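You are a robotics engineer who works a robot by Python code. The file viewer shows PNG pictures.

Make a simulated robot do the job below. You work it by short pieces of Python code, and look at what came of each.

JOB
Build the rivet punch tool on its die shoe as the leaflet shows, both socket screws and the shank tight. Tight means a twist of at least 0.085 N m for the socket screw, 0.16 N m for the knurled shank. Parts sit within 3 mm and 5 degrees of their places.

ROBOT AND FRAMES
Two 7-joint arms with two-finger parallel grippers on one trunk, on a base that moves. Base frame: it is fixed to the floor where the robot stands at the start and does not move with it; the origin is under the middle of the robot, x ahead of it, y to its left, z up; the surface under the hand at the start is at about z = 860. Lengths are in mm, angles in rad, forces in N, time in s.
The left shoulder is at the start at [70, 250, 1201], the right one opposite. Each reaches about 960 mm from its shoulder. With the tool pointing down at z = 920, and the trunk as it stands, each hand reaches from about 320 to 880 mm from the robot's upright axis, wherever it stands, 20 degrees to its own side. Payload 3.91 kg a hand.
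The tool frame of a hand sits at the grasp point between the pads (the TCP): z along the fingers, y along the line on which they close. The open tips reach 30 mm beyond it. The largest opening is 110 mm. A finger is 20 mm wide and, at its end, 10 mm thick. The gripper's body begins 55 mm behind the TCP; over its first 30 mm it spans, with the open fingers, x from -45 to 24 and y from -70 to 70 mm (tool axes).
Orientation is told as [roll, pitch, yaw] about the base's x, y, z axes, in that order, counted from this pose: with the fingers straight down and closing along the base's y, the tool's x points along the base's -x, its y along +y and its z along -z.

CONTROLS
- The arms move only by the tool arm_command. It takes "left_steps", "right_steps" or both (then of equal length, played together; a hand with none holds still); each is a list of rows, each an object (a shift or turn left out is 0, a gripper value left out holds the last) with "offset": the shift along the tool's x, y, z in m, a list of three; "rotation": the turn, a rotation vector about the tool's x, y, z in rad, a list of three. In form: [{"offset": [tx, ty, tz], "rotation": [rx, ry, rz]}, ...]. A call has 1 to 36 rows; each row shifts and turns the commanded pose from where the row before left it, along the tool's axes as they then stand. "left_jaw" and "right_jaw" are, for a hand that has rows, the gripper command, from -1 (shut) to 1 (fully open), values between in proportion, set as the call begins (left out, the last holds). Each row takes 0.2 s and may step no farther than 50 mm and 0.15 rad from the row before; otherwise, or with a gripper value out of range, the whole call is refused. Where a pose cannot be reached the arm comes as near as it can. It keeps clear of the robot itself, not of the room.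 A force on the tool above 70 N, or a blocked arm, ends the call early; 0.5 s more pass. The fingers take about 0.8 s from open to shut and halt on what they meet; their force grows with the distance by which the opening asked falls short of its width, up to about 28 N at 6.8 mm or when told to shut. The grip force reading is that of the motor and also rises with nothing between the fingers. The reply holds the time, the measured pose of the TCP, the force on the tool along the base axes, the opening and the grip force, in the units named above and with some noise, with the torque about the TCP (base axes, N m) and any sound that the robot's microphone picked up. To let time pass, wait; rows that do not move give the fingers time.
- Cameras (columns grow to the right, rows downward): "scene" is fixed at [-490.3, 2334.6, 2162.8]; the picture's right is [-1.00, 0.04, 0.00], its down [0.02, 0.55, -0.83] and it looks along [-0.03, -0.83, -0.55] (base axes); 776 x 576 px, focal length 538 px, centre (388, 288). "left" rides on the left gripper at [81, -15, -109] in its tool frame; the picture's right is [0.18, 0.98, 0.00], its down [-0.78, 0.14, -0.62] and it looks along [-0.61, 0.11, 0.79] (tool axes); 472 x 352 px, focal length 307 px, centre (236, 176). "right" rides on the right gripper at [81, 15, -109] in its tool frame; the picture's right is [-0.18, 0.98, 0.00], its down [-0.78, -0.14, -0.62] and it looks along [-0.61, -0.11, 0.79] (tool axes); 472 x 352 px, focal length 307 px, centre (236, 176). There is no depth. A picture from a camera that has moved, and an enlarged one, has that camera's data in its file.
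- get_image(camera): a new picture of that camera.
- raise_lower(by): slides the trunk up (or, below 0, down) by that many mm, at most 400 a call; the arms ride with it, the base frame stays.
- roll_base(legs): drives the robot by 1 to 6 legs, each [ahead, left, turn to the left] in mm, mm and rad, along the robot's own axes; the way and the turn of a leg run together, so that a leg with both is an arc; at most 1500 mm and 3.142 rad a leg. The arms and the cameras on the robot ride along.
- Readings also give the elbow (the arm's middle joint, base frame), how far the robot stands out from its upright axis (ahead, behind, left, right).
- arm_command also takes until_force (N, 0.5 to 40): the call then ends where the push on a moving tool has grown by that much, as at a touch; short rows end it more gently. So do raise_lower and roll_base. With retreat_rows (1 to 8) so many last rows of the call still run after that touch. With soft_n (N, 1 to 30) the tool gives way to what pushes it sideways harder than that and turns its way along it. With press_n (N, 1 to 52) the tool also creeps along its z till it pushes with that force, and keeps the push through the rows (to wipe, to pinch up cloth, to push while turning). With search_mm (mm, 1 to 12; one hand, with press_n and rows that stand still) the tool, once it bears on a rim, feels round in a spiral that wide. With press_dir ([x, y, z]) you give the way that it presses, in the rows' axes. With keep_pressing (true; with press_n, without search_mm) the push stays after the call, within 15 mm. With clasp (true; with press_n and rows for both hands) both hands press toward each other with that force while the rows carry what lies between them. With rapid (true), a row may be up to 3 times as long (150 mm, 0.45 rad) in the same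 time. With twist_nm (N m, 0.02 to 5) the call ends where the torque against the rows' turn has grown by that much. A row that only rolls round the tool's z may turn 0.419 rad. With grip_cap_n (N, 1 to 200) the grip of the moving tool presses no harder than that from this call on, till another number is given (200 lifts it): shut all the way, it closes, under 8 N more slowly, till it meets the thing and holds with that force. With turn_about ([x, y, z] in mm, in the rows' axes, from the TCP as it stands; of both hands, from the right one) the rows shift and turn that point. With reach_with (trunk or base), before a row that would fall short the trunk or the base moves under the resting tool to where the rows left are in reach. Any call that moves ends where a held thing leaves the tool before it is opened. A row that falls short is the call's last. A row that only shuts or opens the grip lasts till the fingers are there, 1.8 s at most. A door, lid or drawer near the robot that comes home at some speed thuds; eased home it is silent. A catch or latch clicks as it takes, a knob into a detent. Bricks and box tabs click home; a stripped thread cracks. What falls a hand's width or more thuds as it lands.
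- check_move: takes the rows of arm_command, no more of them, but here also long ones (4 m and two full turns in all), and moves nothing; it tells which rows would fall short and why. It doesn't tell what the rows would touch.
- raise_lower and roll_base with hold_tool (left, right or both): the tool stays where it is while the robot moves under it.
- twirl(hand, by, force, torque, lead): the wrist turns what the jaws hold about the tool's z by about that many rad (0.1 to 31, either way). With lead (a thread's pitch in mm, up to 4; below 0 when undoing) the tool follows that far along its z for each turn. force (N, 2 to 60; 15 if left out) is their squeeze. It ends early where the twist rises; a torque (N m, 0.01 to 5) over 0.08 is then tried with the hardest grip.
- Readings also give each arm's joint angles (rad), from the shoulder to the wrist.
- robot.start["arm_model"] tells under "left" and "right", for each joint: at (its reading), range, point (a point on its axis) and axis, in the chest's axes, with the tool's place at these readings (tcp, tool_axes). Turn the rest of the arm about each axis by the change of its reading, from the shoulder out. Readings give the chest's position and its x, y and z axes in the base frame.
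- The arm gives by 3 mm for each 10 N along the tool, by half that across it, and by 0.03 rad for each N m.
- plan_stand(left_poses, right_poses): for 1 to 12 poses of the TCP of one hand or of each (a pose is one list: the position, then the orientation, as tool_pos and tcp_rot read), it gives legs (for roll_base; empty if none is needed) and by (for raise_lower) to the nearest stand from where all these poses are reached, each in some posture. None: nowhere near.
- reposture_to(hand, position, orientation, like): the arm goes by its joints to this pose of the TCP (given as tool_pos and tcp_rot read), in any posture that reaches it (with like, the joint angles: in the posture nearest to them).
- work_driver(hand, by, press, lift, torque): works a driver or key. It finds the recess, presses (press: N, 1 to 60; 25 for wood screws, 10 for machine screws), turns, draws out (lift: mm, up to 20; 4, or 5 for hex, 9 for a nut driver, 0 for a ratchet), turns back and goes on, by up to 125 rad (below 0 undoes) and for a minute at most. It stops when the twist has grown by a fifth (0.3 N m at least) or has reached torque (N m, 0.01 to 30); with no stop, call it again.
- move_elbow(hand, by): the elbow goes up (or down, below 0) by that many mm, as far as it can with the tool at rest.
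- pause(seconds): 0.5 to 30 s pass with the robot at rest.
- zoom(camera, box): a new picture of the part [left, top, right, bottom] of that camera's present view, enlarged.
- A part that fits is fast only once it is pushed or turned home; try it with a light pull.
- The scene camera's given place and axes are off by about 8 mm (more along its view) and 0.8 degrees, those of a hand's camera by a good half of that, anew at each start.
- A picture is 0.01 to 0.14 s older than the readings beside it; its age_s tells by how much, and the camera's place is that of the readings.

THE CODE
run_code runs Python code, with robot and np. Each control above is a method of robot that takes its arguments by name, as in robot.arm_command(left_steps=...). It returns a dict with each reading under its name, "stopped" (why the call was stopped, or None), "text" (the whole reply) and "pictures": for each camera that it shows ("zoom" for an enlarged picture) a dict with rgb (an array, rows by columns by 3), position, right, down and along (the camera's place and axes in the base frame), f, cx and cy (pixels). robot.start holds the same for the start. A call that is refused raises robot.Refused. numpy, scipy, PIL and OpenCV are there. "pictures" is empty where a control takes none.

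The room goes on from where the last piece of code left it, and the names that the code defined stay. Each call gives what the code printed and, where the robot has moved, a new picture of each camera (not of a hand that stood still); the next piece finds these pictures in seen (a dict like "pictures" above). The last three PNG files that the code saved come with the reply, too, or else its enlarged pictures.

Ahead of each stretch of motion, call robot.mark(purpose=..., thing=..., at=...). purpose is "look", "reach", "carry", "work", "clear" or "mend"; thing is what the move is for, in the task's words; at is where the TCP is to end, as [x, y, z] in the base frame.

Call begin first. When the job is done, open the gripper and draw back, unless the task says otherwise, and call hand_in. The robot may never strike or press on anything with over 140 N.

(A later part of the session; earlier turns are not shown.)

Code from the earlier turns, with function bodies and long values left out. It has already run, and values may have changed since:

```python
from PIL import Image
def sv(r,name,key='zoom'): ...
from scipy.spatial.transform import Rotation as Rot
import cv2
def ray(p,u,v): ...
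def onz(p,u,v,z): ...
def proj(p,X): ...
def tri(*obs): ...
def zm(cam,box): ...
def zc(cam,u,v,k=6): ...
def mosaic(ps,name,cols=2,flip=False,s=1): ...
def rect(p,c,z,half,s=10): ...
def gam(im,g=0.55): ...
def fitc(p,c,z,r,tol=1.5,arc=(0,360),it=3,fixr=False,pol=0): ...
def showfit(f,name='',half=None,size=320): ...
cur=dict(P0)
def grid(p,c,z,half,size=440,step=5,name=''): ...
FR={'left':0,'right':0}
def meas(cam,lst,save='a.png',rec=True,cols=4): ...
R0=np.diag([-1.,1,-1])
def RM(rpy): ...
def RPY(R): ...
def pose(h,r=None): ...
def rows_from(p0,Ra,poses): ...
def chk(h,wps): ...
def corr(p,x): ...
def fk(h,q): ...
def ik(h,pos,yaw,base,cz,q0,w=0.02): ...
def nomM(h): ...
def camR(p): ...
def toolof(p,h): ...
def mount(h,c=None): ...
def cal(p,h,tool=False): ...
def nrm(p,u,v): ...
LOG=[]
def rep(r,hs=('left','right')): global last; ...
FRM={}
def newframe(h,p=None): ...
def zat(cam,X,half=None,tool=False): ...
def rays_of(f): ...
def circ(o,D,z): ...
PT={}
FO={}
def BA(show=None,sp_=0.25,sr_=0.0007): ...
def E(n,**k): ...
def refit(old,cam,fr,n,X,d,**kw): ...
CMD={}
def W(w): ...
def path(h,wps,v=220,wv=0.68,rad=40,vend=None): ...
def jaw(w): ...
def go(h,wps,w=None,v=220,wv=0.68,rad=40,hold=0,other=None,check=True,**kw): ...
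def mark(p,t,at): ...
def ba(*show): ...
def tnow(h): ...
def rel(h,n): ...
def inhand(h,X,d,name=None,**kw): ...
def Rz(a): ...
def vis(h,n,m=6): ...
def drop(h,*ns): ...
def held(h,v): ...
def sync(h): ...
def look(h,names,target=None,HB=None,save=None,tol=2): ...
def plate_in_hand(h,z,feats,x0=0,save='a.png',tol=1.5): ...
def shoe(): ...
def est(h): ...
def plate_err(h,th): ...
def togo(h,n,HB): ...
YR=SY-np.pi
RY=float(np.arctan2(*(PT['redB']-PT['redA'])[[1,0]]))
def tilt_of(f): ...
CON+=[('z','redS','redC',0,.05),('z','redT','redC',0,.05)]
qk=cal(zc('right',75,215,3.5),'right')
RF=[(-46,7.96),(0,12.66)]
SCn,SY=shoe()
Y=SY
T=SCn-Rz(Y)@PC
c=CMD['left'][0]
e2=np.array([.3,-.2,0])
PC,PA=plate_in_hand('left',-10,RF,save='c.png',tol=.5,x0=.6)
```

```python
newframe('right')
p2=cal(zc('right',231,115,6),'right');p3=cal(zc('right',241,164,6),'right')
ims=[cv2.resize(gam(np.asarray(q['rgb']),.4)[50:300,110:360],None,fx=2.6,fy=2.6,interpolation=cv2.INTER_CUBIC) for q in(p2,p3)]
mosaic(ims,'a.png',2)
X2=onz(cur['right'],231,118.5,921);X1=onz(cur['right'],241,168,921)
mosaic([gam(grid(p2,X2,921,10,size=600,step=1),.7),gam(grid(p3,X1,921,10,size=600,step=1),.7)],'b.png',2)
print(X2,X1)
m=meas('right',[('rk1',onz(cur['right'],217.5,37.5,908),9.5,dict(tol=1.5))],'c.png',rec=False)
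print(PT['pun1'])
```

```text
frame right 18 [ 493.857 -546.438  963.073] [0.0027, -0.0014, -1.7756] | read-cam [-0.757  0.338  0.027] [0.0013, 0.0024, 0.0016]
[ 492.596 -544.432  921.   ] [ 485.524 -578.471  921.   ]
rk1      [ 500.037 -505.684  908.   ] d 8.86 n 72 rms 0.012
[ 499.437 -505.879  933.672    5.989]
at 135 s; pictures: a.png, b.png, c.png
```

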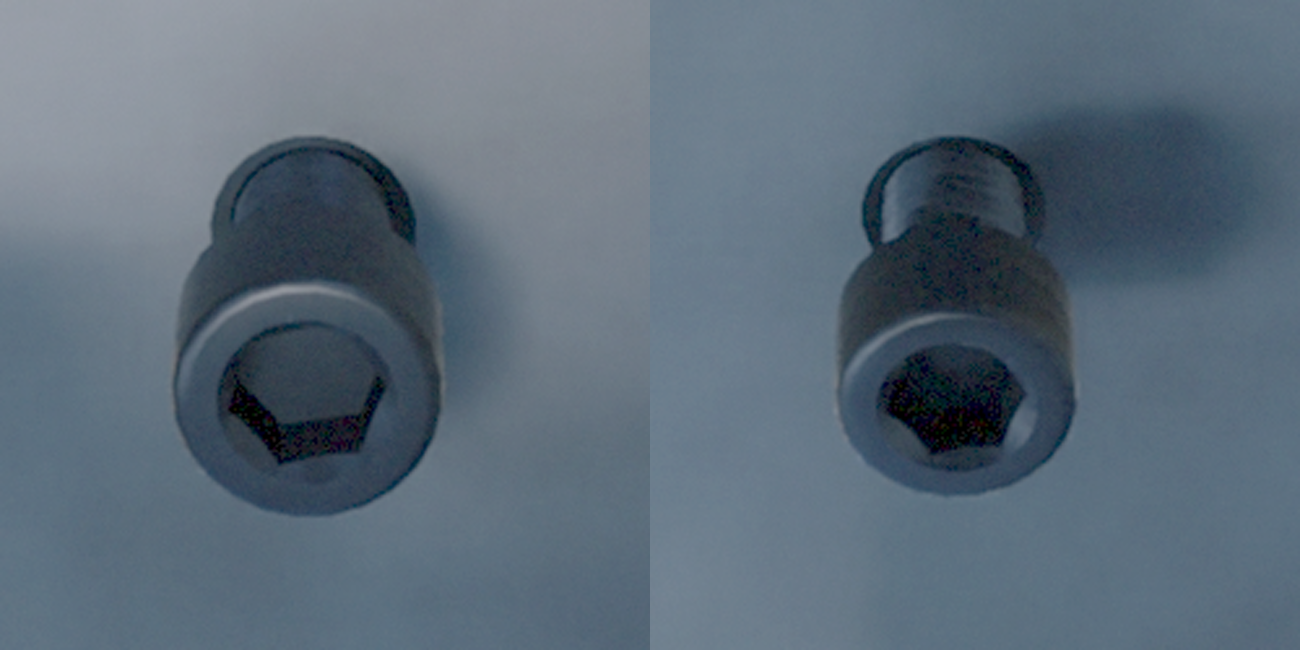

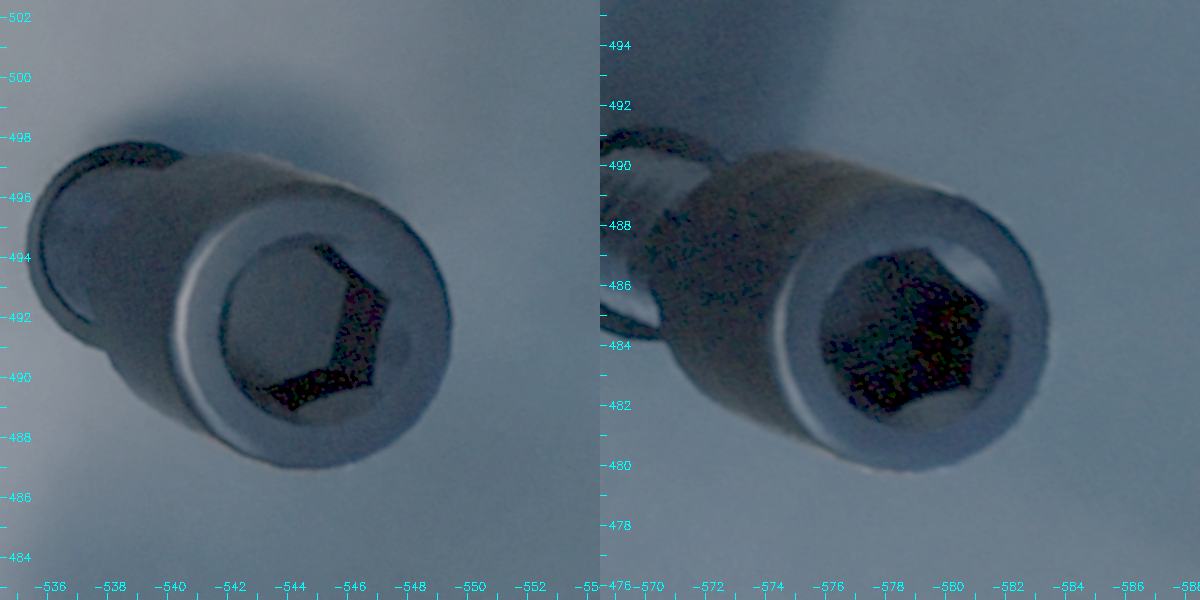

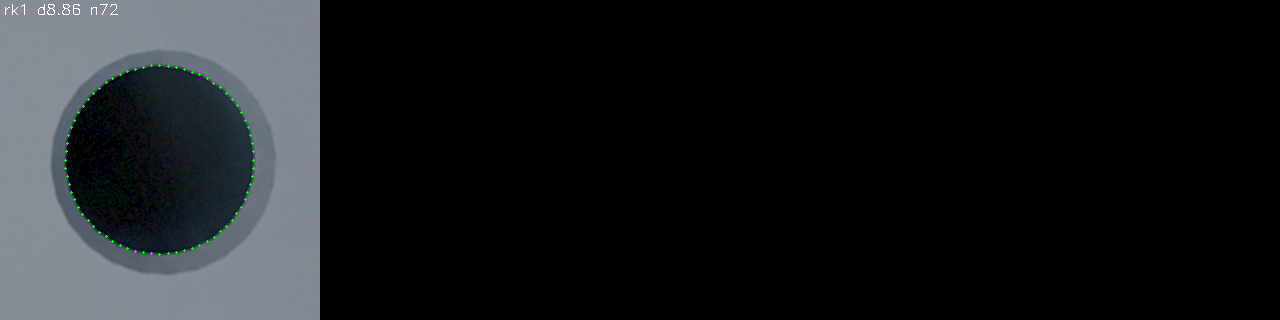

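```python
FA=dict(tol=.5,arc=(155,345))
PT['scr2']=np.r_[491.7,-544.8,921,4.77];PT['scr1']=np.r_[484.5,-578.8,921,4.77];PT['rk1']=np.r_[500.04,-505.68,908,4.43]
CON+=[('xy','rk1','pun1',0,.4),('z','scr2','pun1',-12.7,.5)]
m=meas('right',[E('scr2',**FA),E('scr1',**FA),E('rk1',tol=.5)],'b.png')
ba('scr1','scr2','rk1')
d=rel('right','scr2')+[0,0,25.7];print(d)
TR=CMD['right'][0]+d*[.8,.8,1]
c=CMD['left'][0]
mark('clear','red top plate',[600,60,1110])
r=go('left',[],w=76)
r=go('left',[[c[0],c[1],1065,Y],[600,60,1110,Y]],rad=30,hold=1,other=dict(wps=[[*TR,YR]],v=50,w=22,delay=5))
newframe('right')
def shiftE(h,ref,names,kws):
    f=meas(h,[E(ref,tol=2,fixr=True)],None)[ref];off=f['c']-PT[ref][:3]
    return meas(h,[(n,PT[n][:3]+off,2*PT[n][3],k) for n,k in zip(names,kws)],'a.png')
FB=dict(tol=1,arc=(155,345),fixr=True)
m=shiftE('right','rk1',['rk1','scr2','scr1'],[dict(tol=.5),FB,FB])
ba('scr1','scr2','rk1');print(Rz(-YR)@rel('right','scr2'))
```

```text
scr2     [ 491.68  -544.746  921.   ] d 9.54 n 72 rms 0.019
scr1     [ 484.546 -578.712  921.   ] d 9.53 n 71 rms 0.028
rk1      [ 500.041 -505.688  908.   ] d 8.86 n 72 rms 0.011
cost 119.7 pad [ 9.636  0.959 30.059]
left rot mrad [-8.8  7.3 -1.9] t [-1.64  5.14 -1.28] sd [0.7 0.9 1.2] [0.22 0.18 0.52]
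right rot mrad [ 2.4  3.1 -7.7] t [-1.4   0.33 -3.9 ] sd [1.2 1.2 1.2] [0.29 0.27 0.55]
 rk1     [ 499.53 -505.94  906.02] d 8.97 sd [0.43 0.47 3.52] 1
 scr1    [ 484.33 -578.59  920.97] d 9.53 sd [0.59 0.91 0.79] 1
 scr2    [ 491.46 -544.62  920.97] d 9.54 sd [0.57 0.78 0.78] 1
[ -2.188   1.679 -16.405]
t 136.8 stopped: None
  left [458.1, -221.3, 996.7] [0.002, 0.001, 1.365] F [-0.7, -0.2, -0.1] M [0.01, -0.02, -0.03] w 76.1 g 0.1 el [603.3, 121.7, 1187.8]
  > left joints allow a turn about the tool's z of: [3.142, -2.793]
  rows 1 read-cmd [ 0.5  1.  -0.7] [2. 1. 2.]
t 140.2 stopped: None
  left [600.4, 58.8, 1110.0] [0.002, 0.001, 1.365] F [-0.6, -0.2, -0.6] M [-0.01, -0.03, 0.0] w 76.1 g 0.0 el [487.6, 401.7, 1221.3]
  right [491.2, -544.0, 947.0] [0.004, 0.002, -1.774] F [-0.8, -0.3, 0.2] M [0.03, 0.0, 0.0] w 21.6 g 0.1 el [200.1, -769.5, 1184.6]
  > left joints allow a turn about the tool's z of: [2.443, -3.491]
  > right joints allow a turn about the tool's z of: [3.665, -2.269]
  rows 12 read-cmd [ 0.4 -1.2  0. ] [2. 1. 2.]
  rows 12 read-cmd [ 2.  -0.8  1.4] [4. 2. 3.]
frame right 19 [ 491.146 -545.368  946.957] [0.0032, -0.0, -1.7769] | read-cam [0.054 1.368 0.043] [0.0008, 0.002, 0.0029]
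rk1      [ 499.43  -506.194  906.022] d 8.95 n 72 rms 0.012
rk1      [ 499.43  -506.193  906.022] d 8.94 n 72 rms 0.011
scr2     [ 491.338 -544.665  920.97 ] d 9.52 n 72 rms 0.022
scr1     [ 484.177 -578.496  920.97 ] d 9.46 n 71 rms 0.026
cost 120.7 pad [ 9.636  0.957 30.059]
left rot mrad [-8.8  7.3 -1.9] t [-1.64  5.14 -1.27] sd [0.7 0.9 1.2] [0.22 0.18 0.52]
right rot mrad [ 2.3  3.1 -7.7] t [-1.4   0.33 -3.89] sd [1.2 1.2 1.1] [0.29 0.27 0.54]
 rk1     [ 499.57 -505.91  906.97] d 8.90 sd [0.39 0.45 2.59] 2
 scr1    [ 484.19 -578.65  920.93] d 9.50 sd [0.46 0.73 0.78] 2
 scr2    [ 491.34 -544.72  920.93] d 9.54 sd [0.44 0.61 0.78] 2
[ -0.541   0.007 -26.314]
at 140 s; pictures: scene, right, left, b.png, a.png
```

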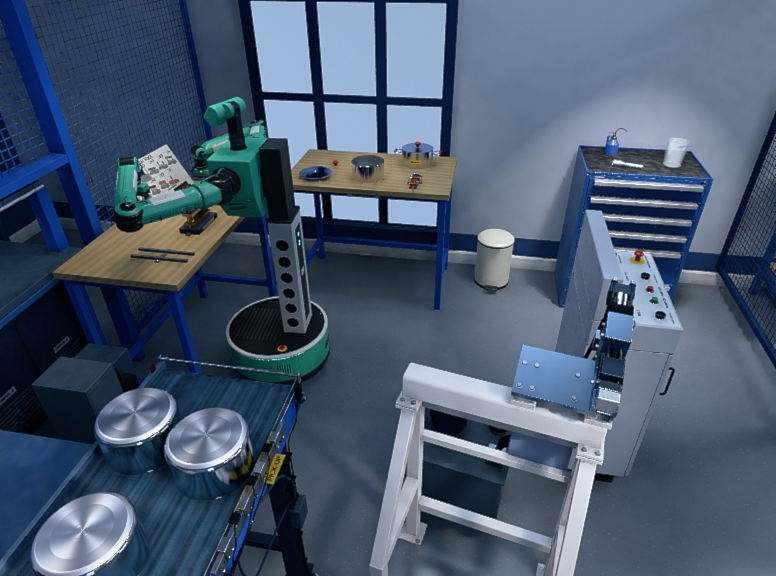

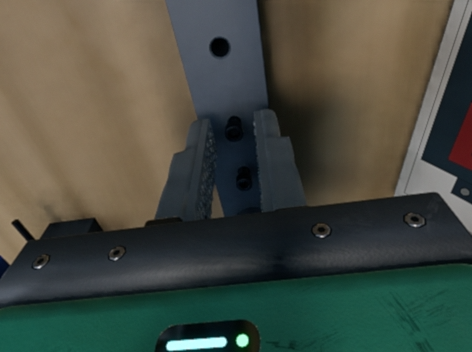

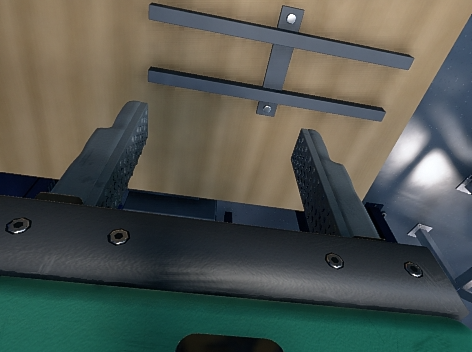

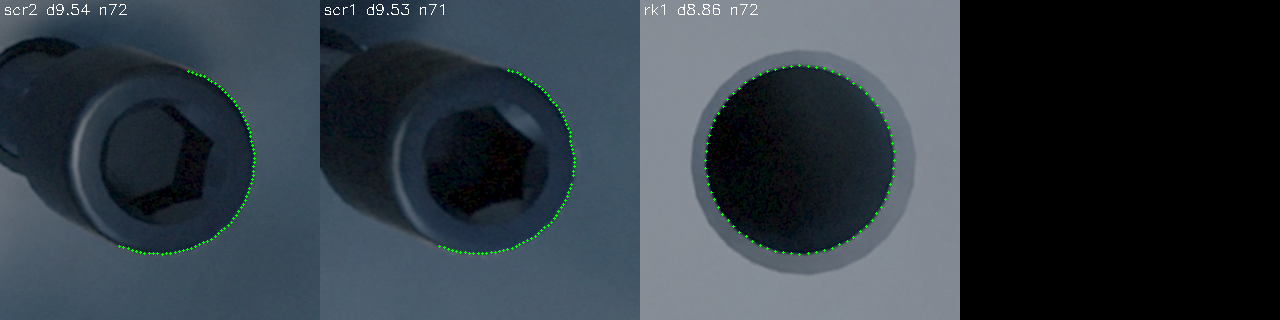

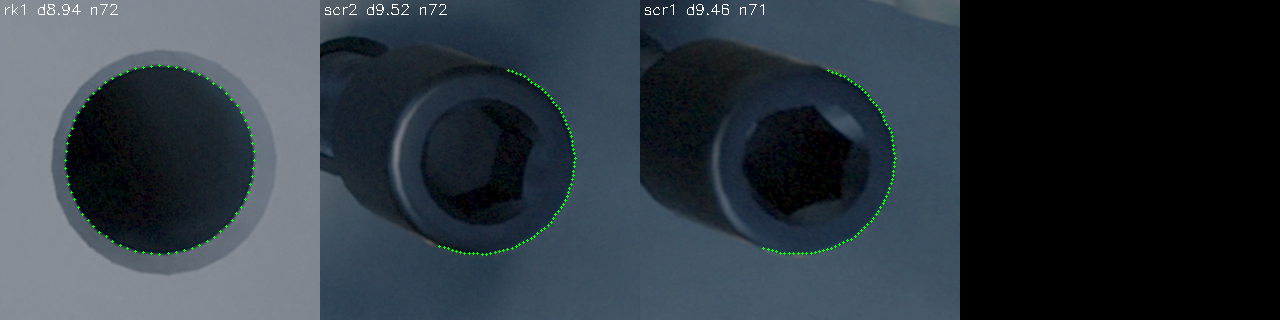

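```python
qk2=cal(zc('right',60,225,4),'right');qk2['fr']=19;qk['fr']=17
Image.fromarray(cv2.resize(gam(np.asarray(qk2['rgb']),.5),None,fx=2,fy=2,interpolation=cv2.INTER_CUBIC)).save('c.png')
c=CMD['right'][0]
mark('reach','first socket screw',c+[0,0,-1.3])
r=go('right',[[*(c+[0,.3,-1.3]),YR]],v=30)
r=go('right',[],w=0)
newframe('right')
f=inhand('right',[-.3,0,-25.3],9.53,tol=.8,arc=(-75,60),fixr=True)
assert 7<r['right_width']<11
for n,s,dd in(('tS',-46,7.97),('tT',46,7.97),('tC',0,12.68),('tA',-70,19),('tB',70,19)):
    PT[n]=np.r_[(SCn+Rz(SY)@[s,0,0])[:2],988.8,dd/2]
T=PT['tS'][:3]
mark('carry','first socket screw',[T[0],T[1],1028])
CMD['right']=(est('right')[0],CMD['right'][1]);c=CMD['right'][0]
r=go('right',[[c[0],c[1],1015,YR],[c[0]-10,c[1]+95,1080,YR],[T[0],T[1],1085,YR],[T[0],T[1],1066,YR]],rad=[25,45,15],hold=2,v=170)
newframe('right')
f=inhand('right',[-.3,0,-25.3],9.53,tol=.8,arc=(-75,60),fixr=True)
m=meas('right',[E(n,tol=1.5,fixr=True) for n in('tC','tS')],'a.png')
q=cal(zc('right',234,108,4.5),'right',True)
Image.fromarray(cv2.resize(gam(np.asarray(q['rgb'])),None,fx=2,fy=2,interpolation=cv2.INTER_CUBIC)).save('b.png')
```

```text
t 141.0 stopped: None
  right [491.3, -544.2, 946.5] [0.004, 0.002, -1.774] F [-0.3, -0.2, -0.4] M [0.01, -0.01, -0.01] w 21.6 g 0.2 el [196.1, -772.1, 1181.3]
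  > right joints allow a turn about the tool's z of: [3.665, -2.269]
  rows 1 read-cmd [ 2.1 -1.3  2.2] [4. 2. 3.]
t 141.7 stopped: None
  right [491.2, -544.2, 946.7] [0.001, 0.0, -1.774] F [0.4, -0.1, -0.2] M [-0.03, 0.01, 0.04] w 9.0 g 27.8 el [196.1, -772.1, 1181.3]
  > right joints allow a turn about the tool's z of: [3.665, -2.269]
  rows 1 read-cmd [ 2.  -1.3  2.4] [1. 0. 3.]
frame right 20 [ 490.903 -544.554  944.517] [0.0019, 0.0007, -1.7771] | read-cam [0.297 0.354 2.183] [-0.0009, -0.0007, 0.0031]
in hand (fwd,left,up): [  0.329   0.136 -25.3  ] d 9.39 n 60 by size [  1.496  -0.08  -27.319]
t 145.6 stopped: None
  right [448.4, -266.3, 1064.4] [0.004, -0.001, -1.777] F [0.0, 0.0, -0.3] M [0.01, -0.02, -0.02] w 9.0 g 28.1 el [446.7, -635.5, 1222.6]
  > right joints allow a turn about the tool's z of: [2.793, -3.142]
  rows 15 read-cmd [ 0.5  0.2 -1.6] [ 4. -1.  0.]
frame right 21 [ 447.819 -266.791 1064.749] [0.0021, -0.0022, -1.7764] | read-cam [ 0.581  0.491 -0.349] [0.0019, 0.0012, -0.0006]
in hand (fwd,left,up): [  0.125   0.128 -25.3  ] d 9.55 n 58 by size [  0.      0.152 -25.083]
tC       [ 457.426 -221.167  988.8  ] d 12.52 n 72 rms 0.015
tS       [ 448.011 -265.862  988.8  ] d 7.93 n 59 rms 0.026
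at 146 s; pictures: scene, right, c.png, a.png, b.png
```

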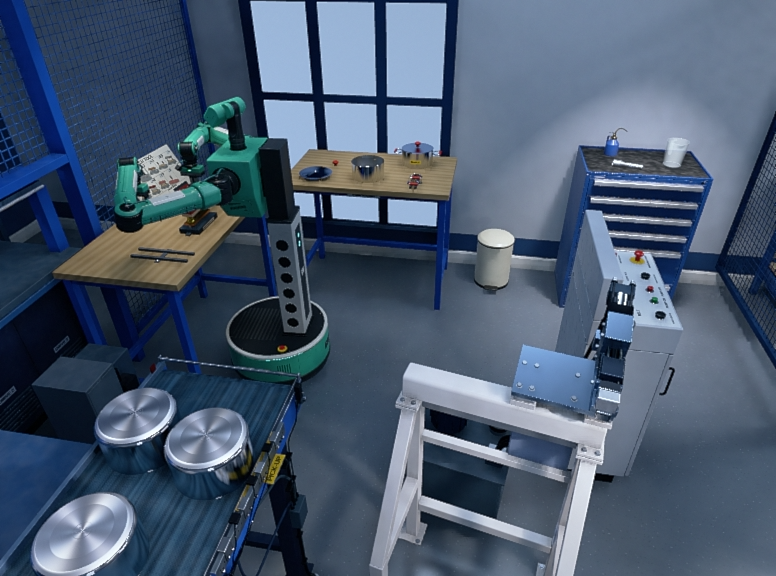

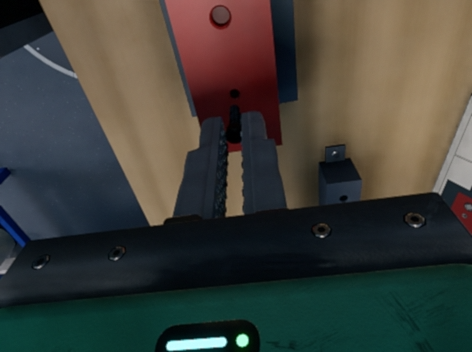

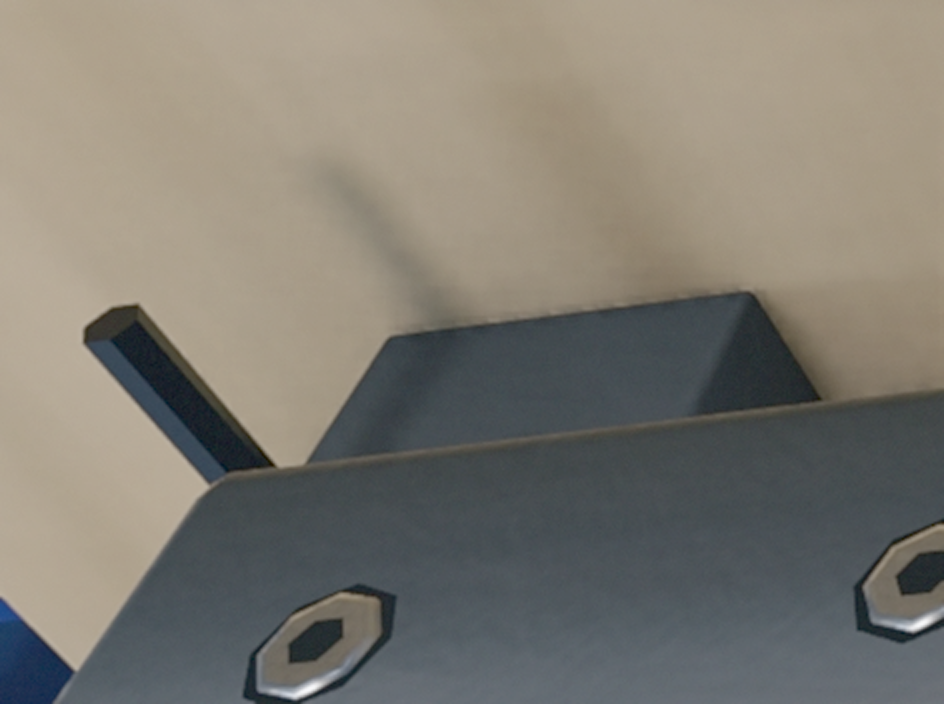

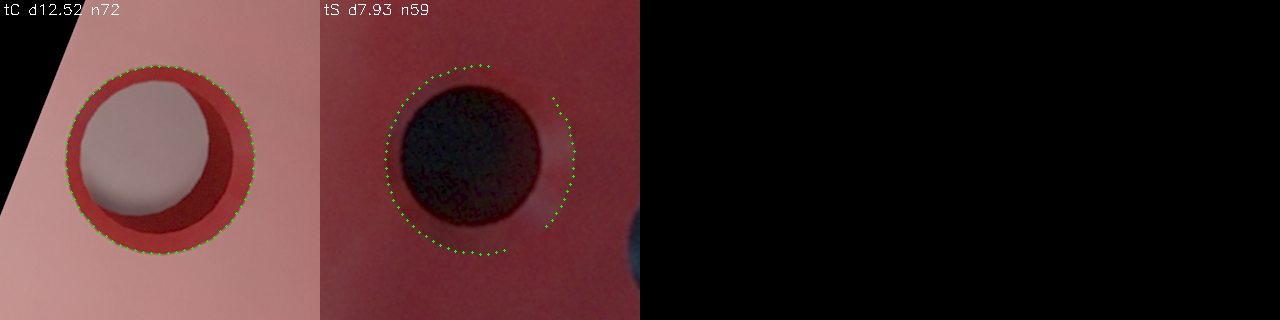

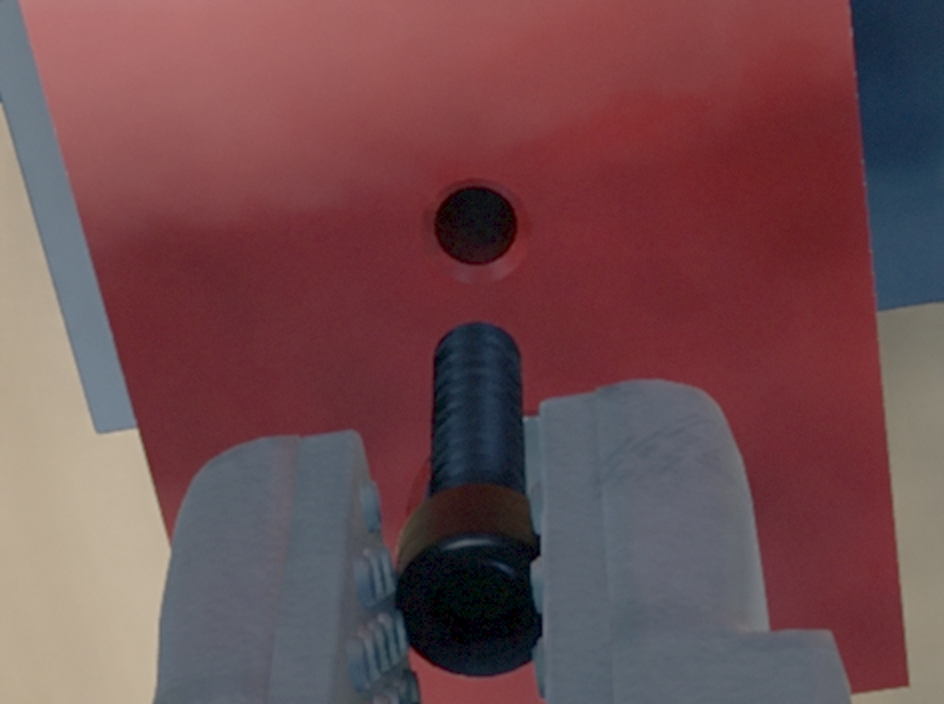

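```python
CON+=[('z','tS','tC',0,.1),('z','tT','tC',0,.1),('d','tS','tC',46,.05),('d','tT','tC',46,.05),('xy','tS','hS',0,.3),('xy','tT','hT',0,.3),('z','tB','tC',0,.1),('d','tB','tT',24,.05)]
ba('tS','tC')
q=cal(q,'right',True)
def tipx(q,u,v,rr,zs):
    for z in zs:
        X=onz(q,u,v,z);n=(q['position']-X)*[1,1,0];n/=np.linalg.norm(n);print(z,X-rr*n)
tipx(q,476/2,322/2,2.85,(-55,-57,-59,-61,-63))
tipx(q,476/2,485/2,4.77,(-30,-31,-32))
print(rel('right','tS'),Rz(-YR)@rel('right','tS'))
qq=zc('right',234,112,6);Image.fromarray(cv2.resize(gam(np.asarray(qq['rgb']),.45)[100:300,160:320],None,fx=4,fy=4,interpolation=cv2.INTER_CUBIC)).save('b.png')
```

```text
cost 120.8 pad [ 9.636  0.959 30.059]
left rot mrad [-8.8  7.3 -1.9] t [-1.64  5.14 -1.28] sd [0.7 0.9 1.2] [0.22 0.18 0.52]
right rot mrad [ 2.3  3.1 -7.7] t [-1.39  0.33 -3.9 ] sd [1.2 1.2 1.1] [0.29 0.27 0.54]
 tC      [ 457.52 -221.46  987.48] d 12.61 sd [0.34 0.35 1.01] 1
 tS      [ 448.04 -266.47  987.48] d 7.99 sd [0.32 0.35 1.  ] 1
-55 [ -0.946  -0.083 -55.   ]
-57 [ -0.042  -0.256 -57.   ]
-59 [  0.862  -0.429 -59.   ]
-61 [  1.765  -0.602 -61.   ]
-63 [  2.669  -0.774 -63.   ]
-30 [ -0.428  -0.02  -30.   ]
-31 [  0.094  -0.119 -31.   ]
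-32 [  0.615  -0.218 -32.   ]
[ -0.013   0.405 -77.273] [ -0.394  -0.095 -77.273]
at 146 s; pictures: b.png
```

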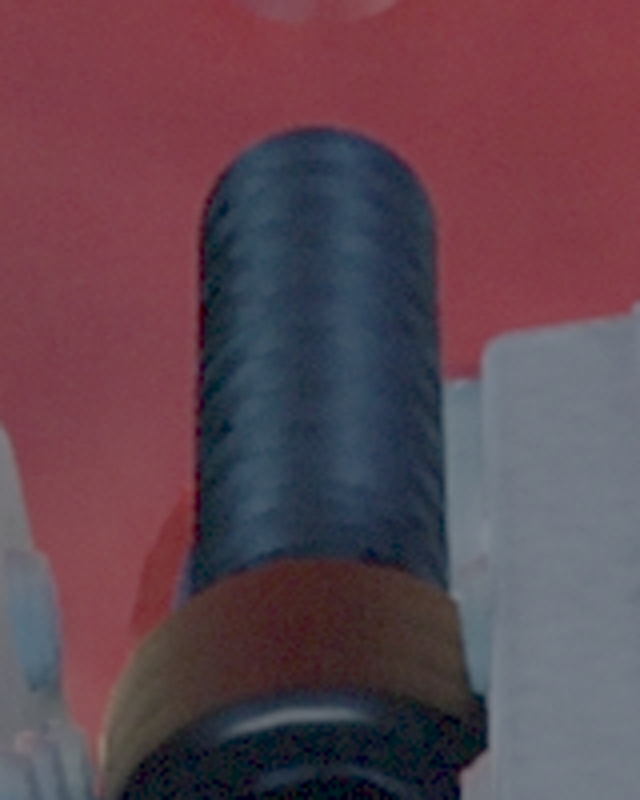

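```python
def look(h,names,target=None,HB=None,save=None,tol=1.5,kws={}):
    import io,contextlib
    s=io.StringIO()
    with contextlib.redirect_stdout(s):
        newframe(h)
        ref=names[0];best=None
        p=zat(h,PT[ref][:3],half=PT[ref][3]+3)
        for dx,dy in((0,0),(1.2,0),(-1.2,0),(0,1.2),(0,-1.2)):
            f=fitc(p,PT[ref][:3]+[dx,dy,0],PT[ref][2],PT[ref][3],tol=tol if dx==dy==0 else .8,fixr=True)
            if f is not None and(best is None or f['n']>best['n']): best=f
            if best is not None and best['n']>60: break
        off=best['c']-PT[ref][:3]
        m=meas(h,[(n,PT[n][:3]+off,2*PT[n][3],kws.get(n,dict(tol=.5,fixr=True))) for n in names],save)
        for n in m:
            if m[n]['n']<38: drop(h,n)
        ba()
    print({n:(round(2*f['r'],2),f['n']) for n,f in m.items()},' | '.join(l for l in s.getvalue().split('\n') if l.startswith(('cost','  res'))))
    if target:
        d=rel(h,target)-held(h,HB);print('to go',d,'tool',tnow(h)[0]);return d
HB=[0,-.2,-58]
d=rel('right','tS')-held('right',HB)
r=go('right',[[*(CMD['right'][0]+d*[.8,.8,1]+[0,0,2.5]),YR]],v=40,hold=1)
d=look('right',['tC'],'tS',HB)
Image.fromarray(gam(np.asarray(zc('right',234,108,4.5)['rgb']))).save('b.png')
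```

```text
t 146.9 stopped: None
  right [447.1, -266.1, 1046.9] [0.004, -0.001, -1.777] F [-0.3, -1.4, -0.9] M [-0.01, 0.0, 0.01] w 9.0 g 27.7 el [447.4, -635.6, 1213.4]
  > right joints allow a turn about the tool's z of: [2.793, -3.142]
  rows 5 read-cmd [-0.9  0.  -2.3] [ 4. -1.  0.]
{'tC': (np.float64(12.69), 72)} cost 121.0 pad [ 9.636  0.957 30.059]
to go [ 0.685  0.46  -2.681] tool [ 447.464 -266.808 1048.197]
at 147 s; pictures: scene, right, b.png
```

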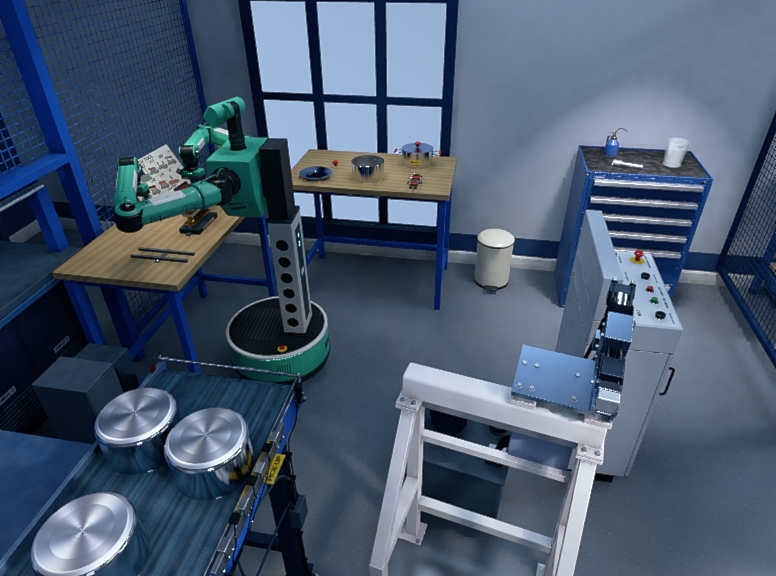

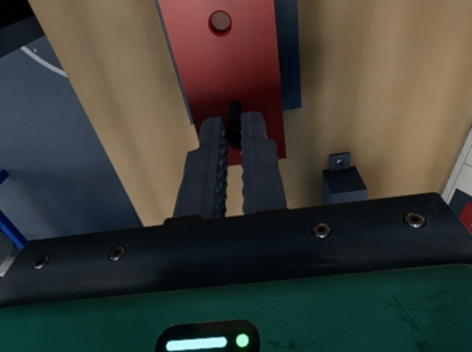

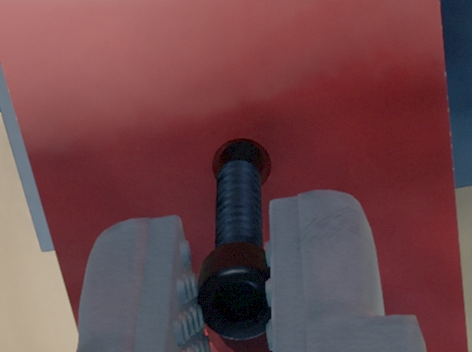

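```python
c=CMD['right'][0];e=np.array([.6,.4,0])
r=go('right',[[*(c+e+[0,0,-1]),YR],[*(c+e+[0,0,-29.5]),YR]],v=11,until_force=4,hold=1)
HH=[0,0,-30.9]
d=look('right',['tC'],'tS',HH)
f=inhand('right',[0,0,-25.2],9.53,tol=.8,arc=(-75,60),fixr=True)
Image.fromarray(cv2.resize(gam(np.asarray(zc('right',234,118,5)['rgb'])),None,fx=2,fy=2,interpolation=cv2.INTER_CUBIC)).save('b.png')
```

```text
t 150.3 stopped: stopped in row 14 (right hand): the force on the tool changed by as much as was asked; the commanded pose now lies on the row's line, as far along as the tool got
  right [448.2, -266.1, 1023.3] [0.004, 0.001, -1.777] F [-1.8, 1.9, -1.9] M [0.04, -0.01, -0.01] w 8.9 g 28.4 el [446.7, -637.0, 1200.4]
  > right joints allow a turn about the tool's z of: [2.618, -3.142]
  > stopped in row 14 (right hand): the force on the tool changed by as much as was asked; the commanded pose now lies on the row's line, as far along as the tool got
  rows 17 read-cmd [-0.4 -0.4  3.6] [4. 1. 0.]
{'tC': (np.float64(12.72), 72)} cost 121.6 pad [ 9.637  0.961 30.06 ]
to go [-0.147 -0.379 -5.445] tool [ 448.07  -266.079 1024.008]
in hand (fwd,left,up): [ -0.64    0.206 -25.2  ] d 9.88 n 51 by size [ -3.444   0.73  -20.297]
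at 150 s; pictures: scene, right, b.png
```

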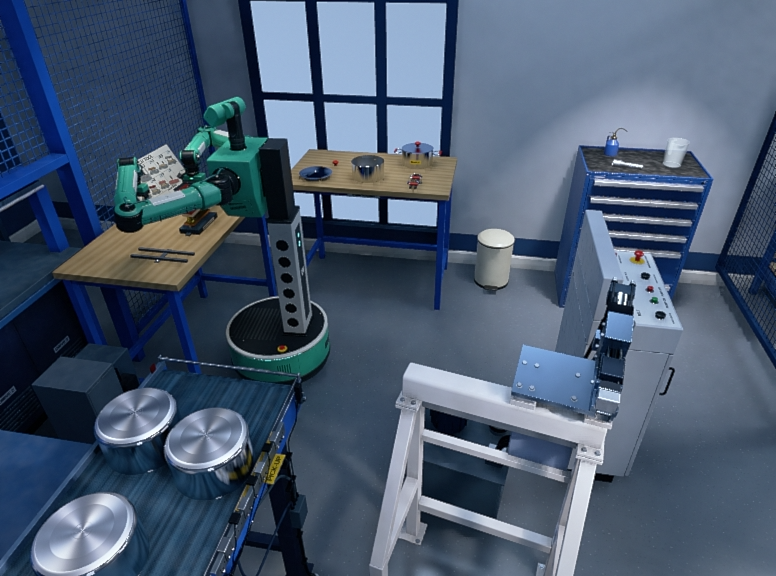

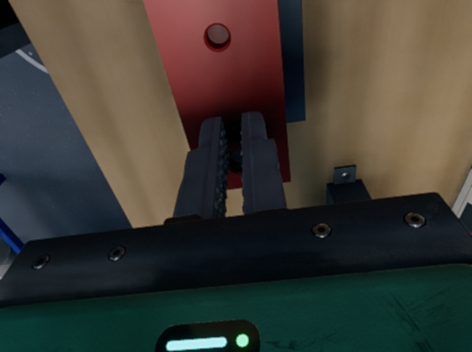

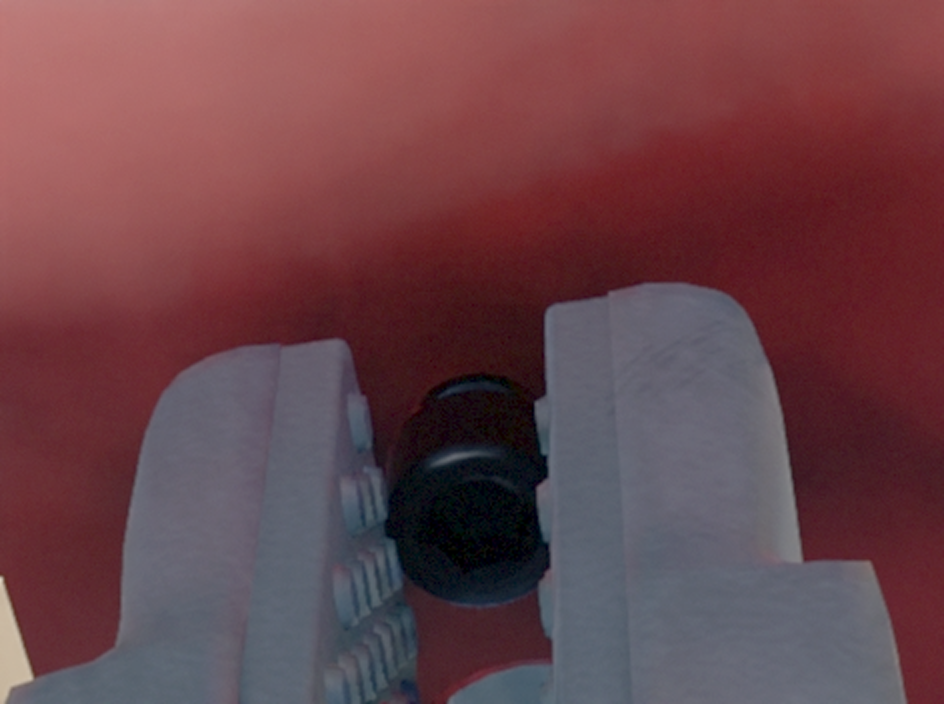

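```python
mark('work','first socket screw',CMD['right'][0]+[0,0,-5])
r=rep(robot.twirl(hand='right',by=12.6,force=20,lead=1.0),['right']);sync('right')
print(r['right_joint angles'])
newframe('right')
Image.fromarray(cv2.resize(gam(np.asarray(zc('right',234,118,5)['rgb'])),None,fx=2,fy=2,interpolation=cv2.INTER_CUBIC)).save('b.png')
```

```text
t 178.7 stopped: None
  right [446.9, -265.3, 1021.6] [0.016, -0.008, -1.82] F [-0.3, -0.1, 0.2] M [-0.03, -0.04, 0.02] w 16.5 g 0.1 el [446.8, -624.8, 1119.6]
  > fingers rolled: 12.601
  > strokes: 6
[1.304, 0.593, -1.279, 2.4, -1.637, 1.838, 0.314]
frame right 24 [ 448.284 -264.245 1021.769] [0.0169, -0.0086, -1.8202] | read-cam [-1.384 -1.055 -0.169] [-0.0009, 0.0006, 0.0002]
at 179 s; pictures: scene, right, b.png
```

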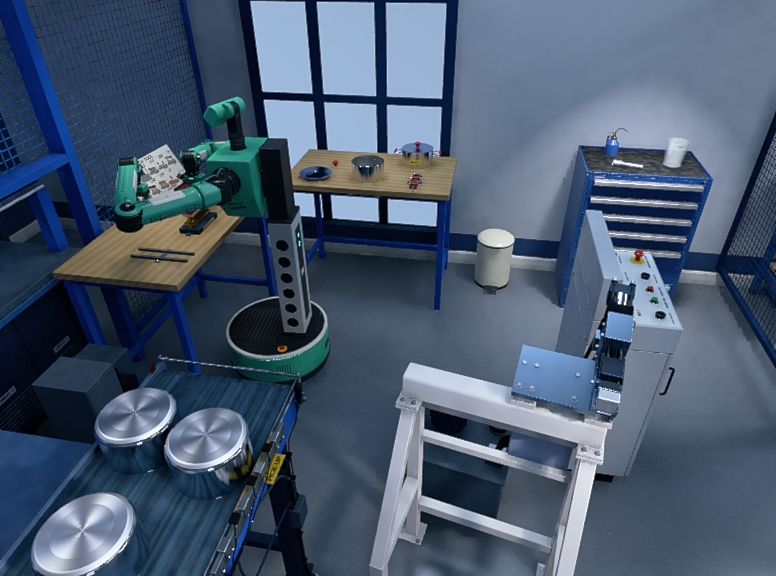

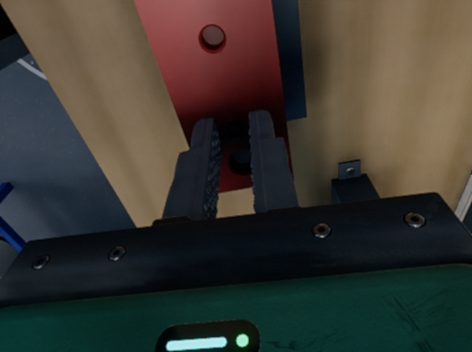

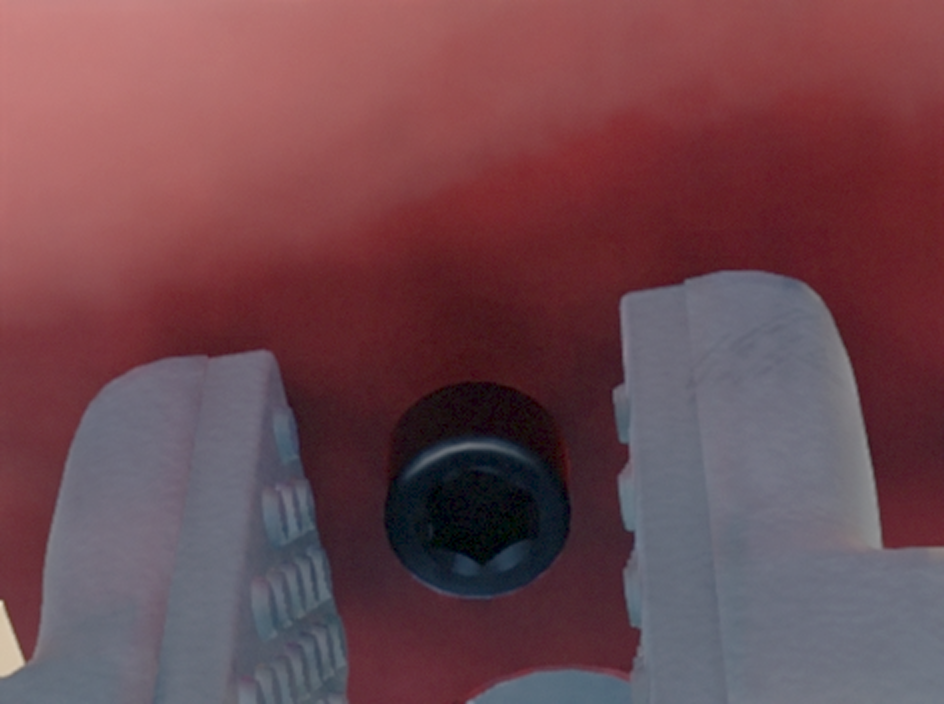

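```python
def head_h(h,hole,zg,save='a.png',dd=9.53):
    f=(h,FR[h]);t0,Ra=toolof(FRM[f],h);t1,Rb=tnow(h)
    # hole axis in this frame's raw coordinates
    Q=Ra@Rb.T;X=t0+Q@(PT[hole][:3]-t1);ax=Q@[0,0,1]
    o=cur[h]['position'];a=np.degrees(np.arctan2(X[1]-o[1],X[0]-o[0]))
    p=zat(h,X+ax*zg,half=dd/2+3);best=None
    for dz in(-2,-1,0,1,2):
        G=X+ax*(zg+dz);g=fitc(p,G,G[2],dd/2,tol=.5,arc=(a-92,a+92),fixr=True)
        if g is not None and(best is None or g['n']>best['n']): best=g
    dv=best['c']-o;s=np.linalg.lstsq(np.c_[dv,-ax],X-o,rcond=None)[0]
    C=o+dv*s[0]
    print('rim over plate %.2f'%s[1],'d %.2f n %d'%(2*best['r']*s[0],best['n']),'miss %.2f'%np.linalg.norm(C-X-ax*s[1]),'in hand',R0@Ra.T@(C-t0))
    if save: mosaic([showfit(best)],save,1)
    return s[1]
d=look('right',['tC'],'tS',[0,0,-30])
hh=head_h('right','tS',9)
```

```text
{'tC': (np.float64(12.63), 72)} cost 128.1 pad [ 9.634  0.947 30.062]
to go [-0.134 -0.167 -4.869] tool [ 447.773 -265.75  1022.138]
rim over plate 7.45 d 9.80 n 72 miss 0.06 in hand [  0.227   0.014 -27.422]
at 179 s; pictures: a.png
```

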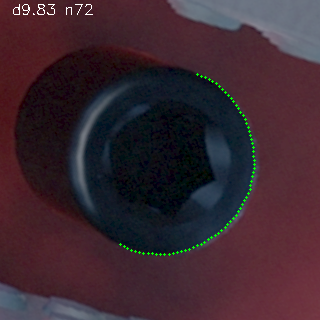

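```python
q=cal(zc('right',234,118,5),'right',True)
t1,Rb=tnow('right');print('hole in hand',R0@Rb.T@(PT['tS'][:3]-t1),PT['tS'],PT['tC'])
tipx(q,478/2,381/2,4.9,(-31,-32,-33,-34))
m=meas('right',[('A',PT['tA'][:3]*[1,1,0]+[0.5,1.5,PT['tC'][2]],19,dict(tol=1.5,fixr=True,arc=(35,125)))],'a.png',rec=False)
t0,Ra=toolof(cur['right'],'right');f=m['A'];print(R0@Ra.T@(f['c']-t0),f['r'])
```

```text
hole in hand [  0.153  -0.171 -34.868] [ 448.065 -266.296  987.275    3.994] [ 457.546 -221.277  987.269    6.342]
-31 [ -0.828   0.134 -31.   ]
-32 [ -0.314   0.037 -32.   ]
-33 [  0.2    -0.059 -33.   ]
-34 [  0.714  -0.156 -34.   ]
A        [ 444.083 -287.295  987.269] d 16.18 n 63 rms 0.025
[ 23.076   1.033 -34.722] 8.088797711199337
at 179 s; pictures: a.png
```

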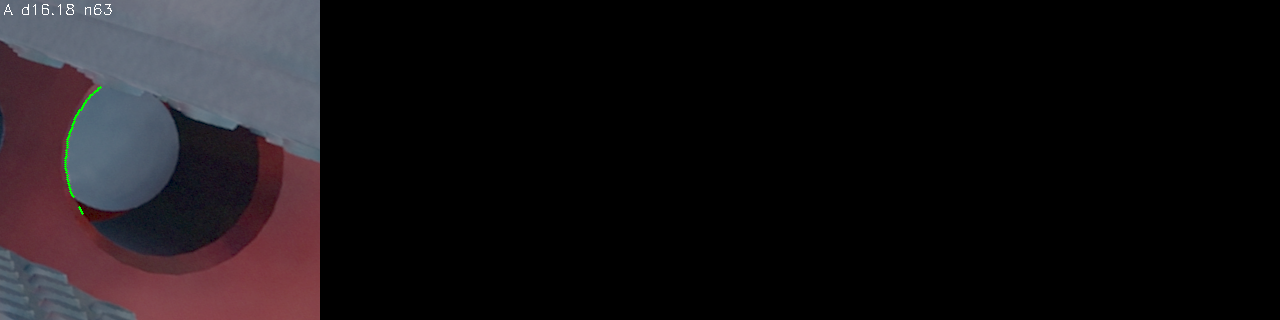

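```python
Yc=RPY(CMD['right'][1])[2]
r=go('right',[[*(CMD['right'][0]+rel('right','tS')+[0,0,33.2]),Yc]],v=20)
d=look('right',['tC'],'tS',[0,0,-30])
assert np.linalg.norm(d[:2])<1.5 and -4.6<d[2]<-2.2
r=rep(robot.twirl(hand='right',by=19,force=25,torque=0.15,lead=1.0),['right']);sync('right')
print(r['right_joint angles'])
newframe('right')
Image.fromarray(cv2.resize(gam(np.asarray(zc('right',234,118,5)['rgb'])),None,fx=2,fy=2,interpolation=cv2.INTER_CUBIC)).save('b.png')
```

```text
t 179.4 stopped: None
  right [447.7, -267.5, 1021.1] [-0.001, -0.001, -1.818] F [0.4, -0.7, -0.5] M [0.0, 0.0, 0.03] w 16.5 g 0.0 el [443.0, -631.5, 1131.6]
  > right joints allow a turn about the tool's z of: [2.618, -3.142]
  rows 2 read-cmd [-0.2 -2.2  1.1] [-1. -1.  2.]
{'tC': (np.float64(12.68), 72)} cost 129.1 pad [ 9.635  0.952 30.062]
to go [-0.19   0.717 -2.534] tool [ 448.235 -267.007 1019.929]
t 220.1 stopped: it turns too hard, or the strokes slip, at about 0.10 N m
  right [447.5, -265.8, 1018.6] [-0.008, 0.002, -1.445] F [-0.3, -0.3, 0.1] M [0.02, -0.03, 0.02] w 15.4 g 0.0 el [441.4, -620.8, 1103.0]
  > fingers rolled: 12.671
  > strokes: 8
  > stopped: it turns too hard, or the strokes slip, at about 0.10 N m
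[1.241, 0.586, -1.229, 2.388, -1.644, 1.873, -0.08]
frame right 27 [ 448.526 -266.92  1019.026] [-0.0107, -0.0008, -1.4459] | read-cam [-1.026  1.12  -0.426] [0.0027, 0.0028, 0.0009]
at 220 s; pictures: scene, right, b.png
```

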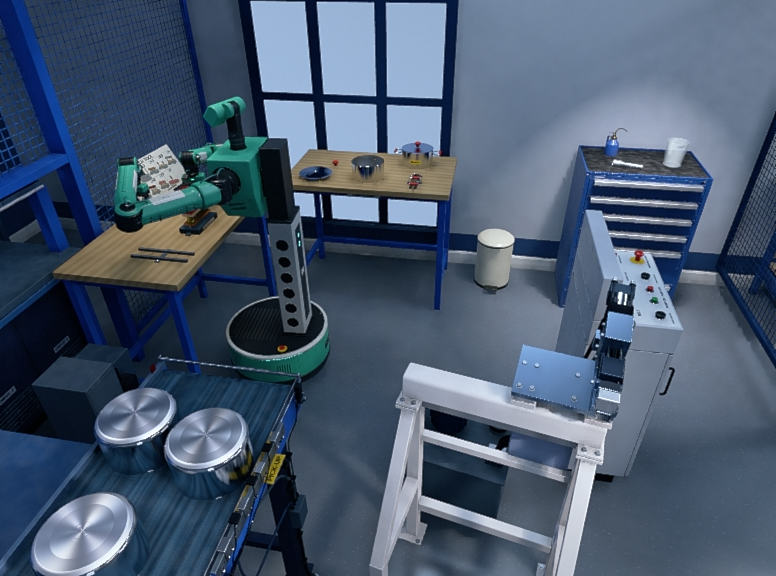

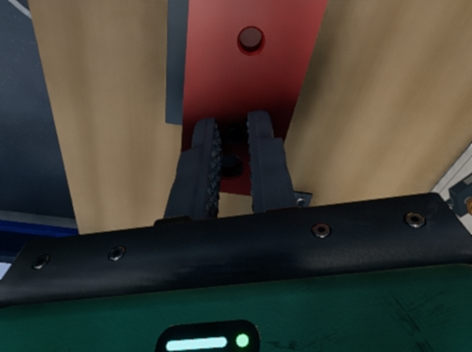

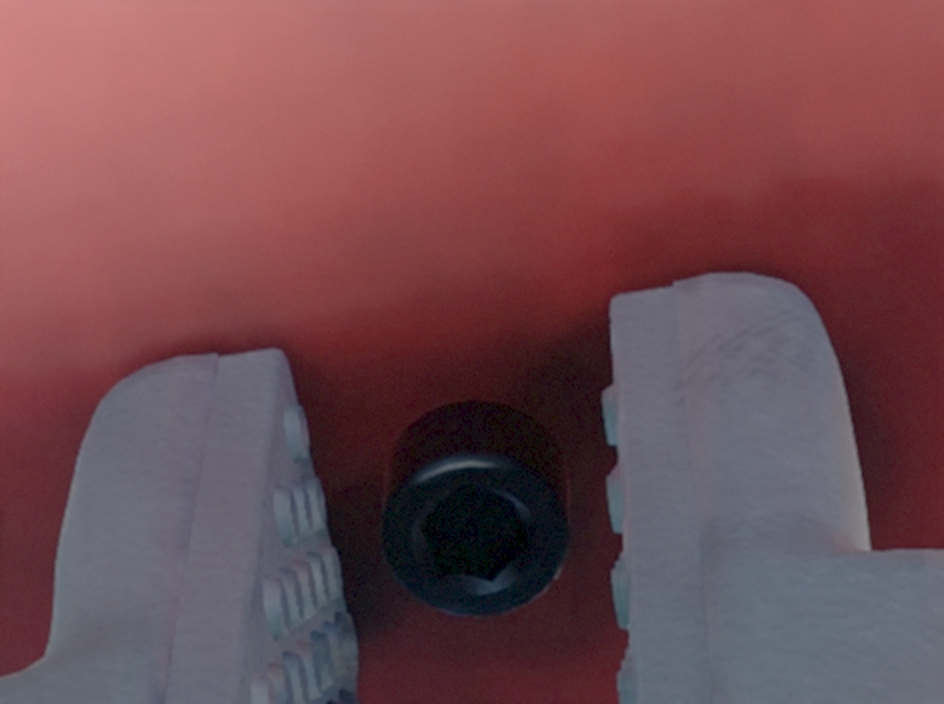

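```python
d=look('right',['tC'],'tS',[0,0,-30])
hh=head_h('right','tS',6,dd=9.8)
q=cal(zc('right',234,118,5),'right',True)
t1,Rb=tnow('right');print('hole in hand',R0@Rb.T@(PT['tS'][:3]-t1))
tipx(q,477/2,401/2,4.9,(-30,-31,-32))
print(LOG[-1]['text'])
def adj(p,h,fr):
    p=cal(p,h);t0,Ra=toolof(FRM[(h,fr)],h);o=FO.get((h,fr),np.zeros(6));t,R=t0+o[3:],Rot.from_rotvec(o[:3]).as_matrix()@Ra
    mp,mR=mount(h);C=R@mR;p.update(position=t+R@mp,right=C[:,0],down=C[:,1],along=C[:,2]);return p
k1,k2=adj(qk,'right',18),adj(qk2,'right',19)
print('key end',tri((k1,112/2,296/2),(k2,111/2,326/2)))
print('block foot',onz(k1,335/2,322/2,861),onz(k1,638/2,283/2,861),onz(k2,390/2,338/2,861),onz(k2,750/2,292/2,861))
for z in(890,900,905,910): print(z,onz(k1,560/2,440/2,z))
for z in(910,920,930,940,950): print(z,onz(k1,112/2,296/2,z),onz(k1,285/2,510/2,z))
```

```text
{'tC': (np.float64(12.69), 72)} cost 132.1 pad [ 9.637  0.961 30.063]
to go [ 0.    -0.526 -1.138] tool [ 448.368 -265.834 1018.771]
rim over plate 5.27 d 9.60 n 70 miss 0.06 in hand [  0.513  -0.169 -25.869]
hole in hand [  0.521  -0.053 -31.139]
-30 [ -0.223  -0.015 -30.   ]
-31 [  0.299  -0.113 -31.   ]
-32 [  0.821  -0.212 -32.   ]
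clock: 220.1
left_tool_pos: [600.7, 61.1, 1109.3]
left_tcp_rot: [0.002, 0.001, 1.365]
left_force: [0.6, 0.0, -0.3]
left_mean force: [-0.1, -0.14, -0.23]
left_moment: [0.03, -0.02, 0.0]
left_width: 76.1
left_grasp_force: 0.1
left_joint angles: [1.609, 0.965, -1.337, 2.138, -1.408, 1.78, -0.457]
left_elbow: [487.1, 406.8, 1218.4]
right_tool_pos: [447.5, -265.8, 1018.6]
right_tcp_rot: [-0.008, 0.002, -1.445]
right_force: [-0.3, -0.3, 0.1]
right_mean force: [-0.16, 0.27, -0.6]
right_moment: [0.02, -0.03, 0.02]
right_width: 15.4
right_grasp_force: 0.0
right_joint angles: [1.241, 0.586, -1.229, 2.388, -1.644, 1.873, -0.08]
right_elbow: [441.4, -620.8, 1103.0]
trunk travel left (down, up): [-641.0, 299.0]
robot x, y, heading: [105.9, -118.4, -0.125]
stands out: [527.0, 290.0, 643.0, 533.0]
chest position: [108.8, -116.3, 1206.4]
chest axes: [[0.9919, -0.1272, -0.0035], [0.1272, 0.9919, -0.0006], [0.0035, 0.0001, 1.0]]
fingers rolled: 12.671
strokes: 8
stopped: it turns too hard, or the strokes slip, at about 0.10 N m
key end (array([ 306.848, -565.493,  899.77 ]), [0.32, 0.32])
block foot [ 284.176 -601.757  861.   ] [ 327.866 -611.063  861.   ] [ 283.315 -601.659  861.   ] [ 327.047 -610.834  861.   ]
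890 [ 328.434 -610.987  890.   ]
900 [ 338.972 -603.468  900.   ]
905 [ 344.241 -599.709  905.   ]
910 [ 349.51 -595.95  910.  ]
910 [ 319.652 -560.27   910.   ] [ 312.346 -593.947  910.   ]
920 [ 331.992 -554.905  920.   ] [ 325.128 -586.549  920.   ]
930 [ 344.332 -549.539  930.   ] [ 337.909 -579.151  930.   ]
940 [ 356.673 -544.174  940.   ] [ 350.69  -571.753  940.   ]
950 [ 369.013 -538.809  950.   ] [ 363.471 -564.355  950.   ]
at 220 s; pictures: a.png
```

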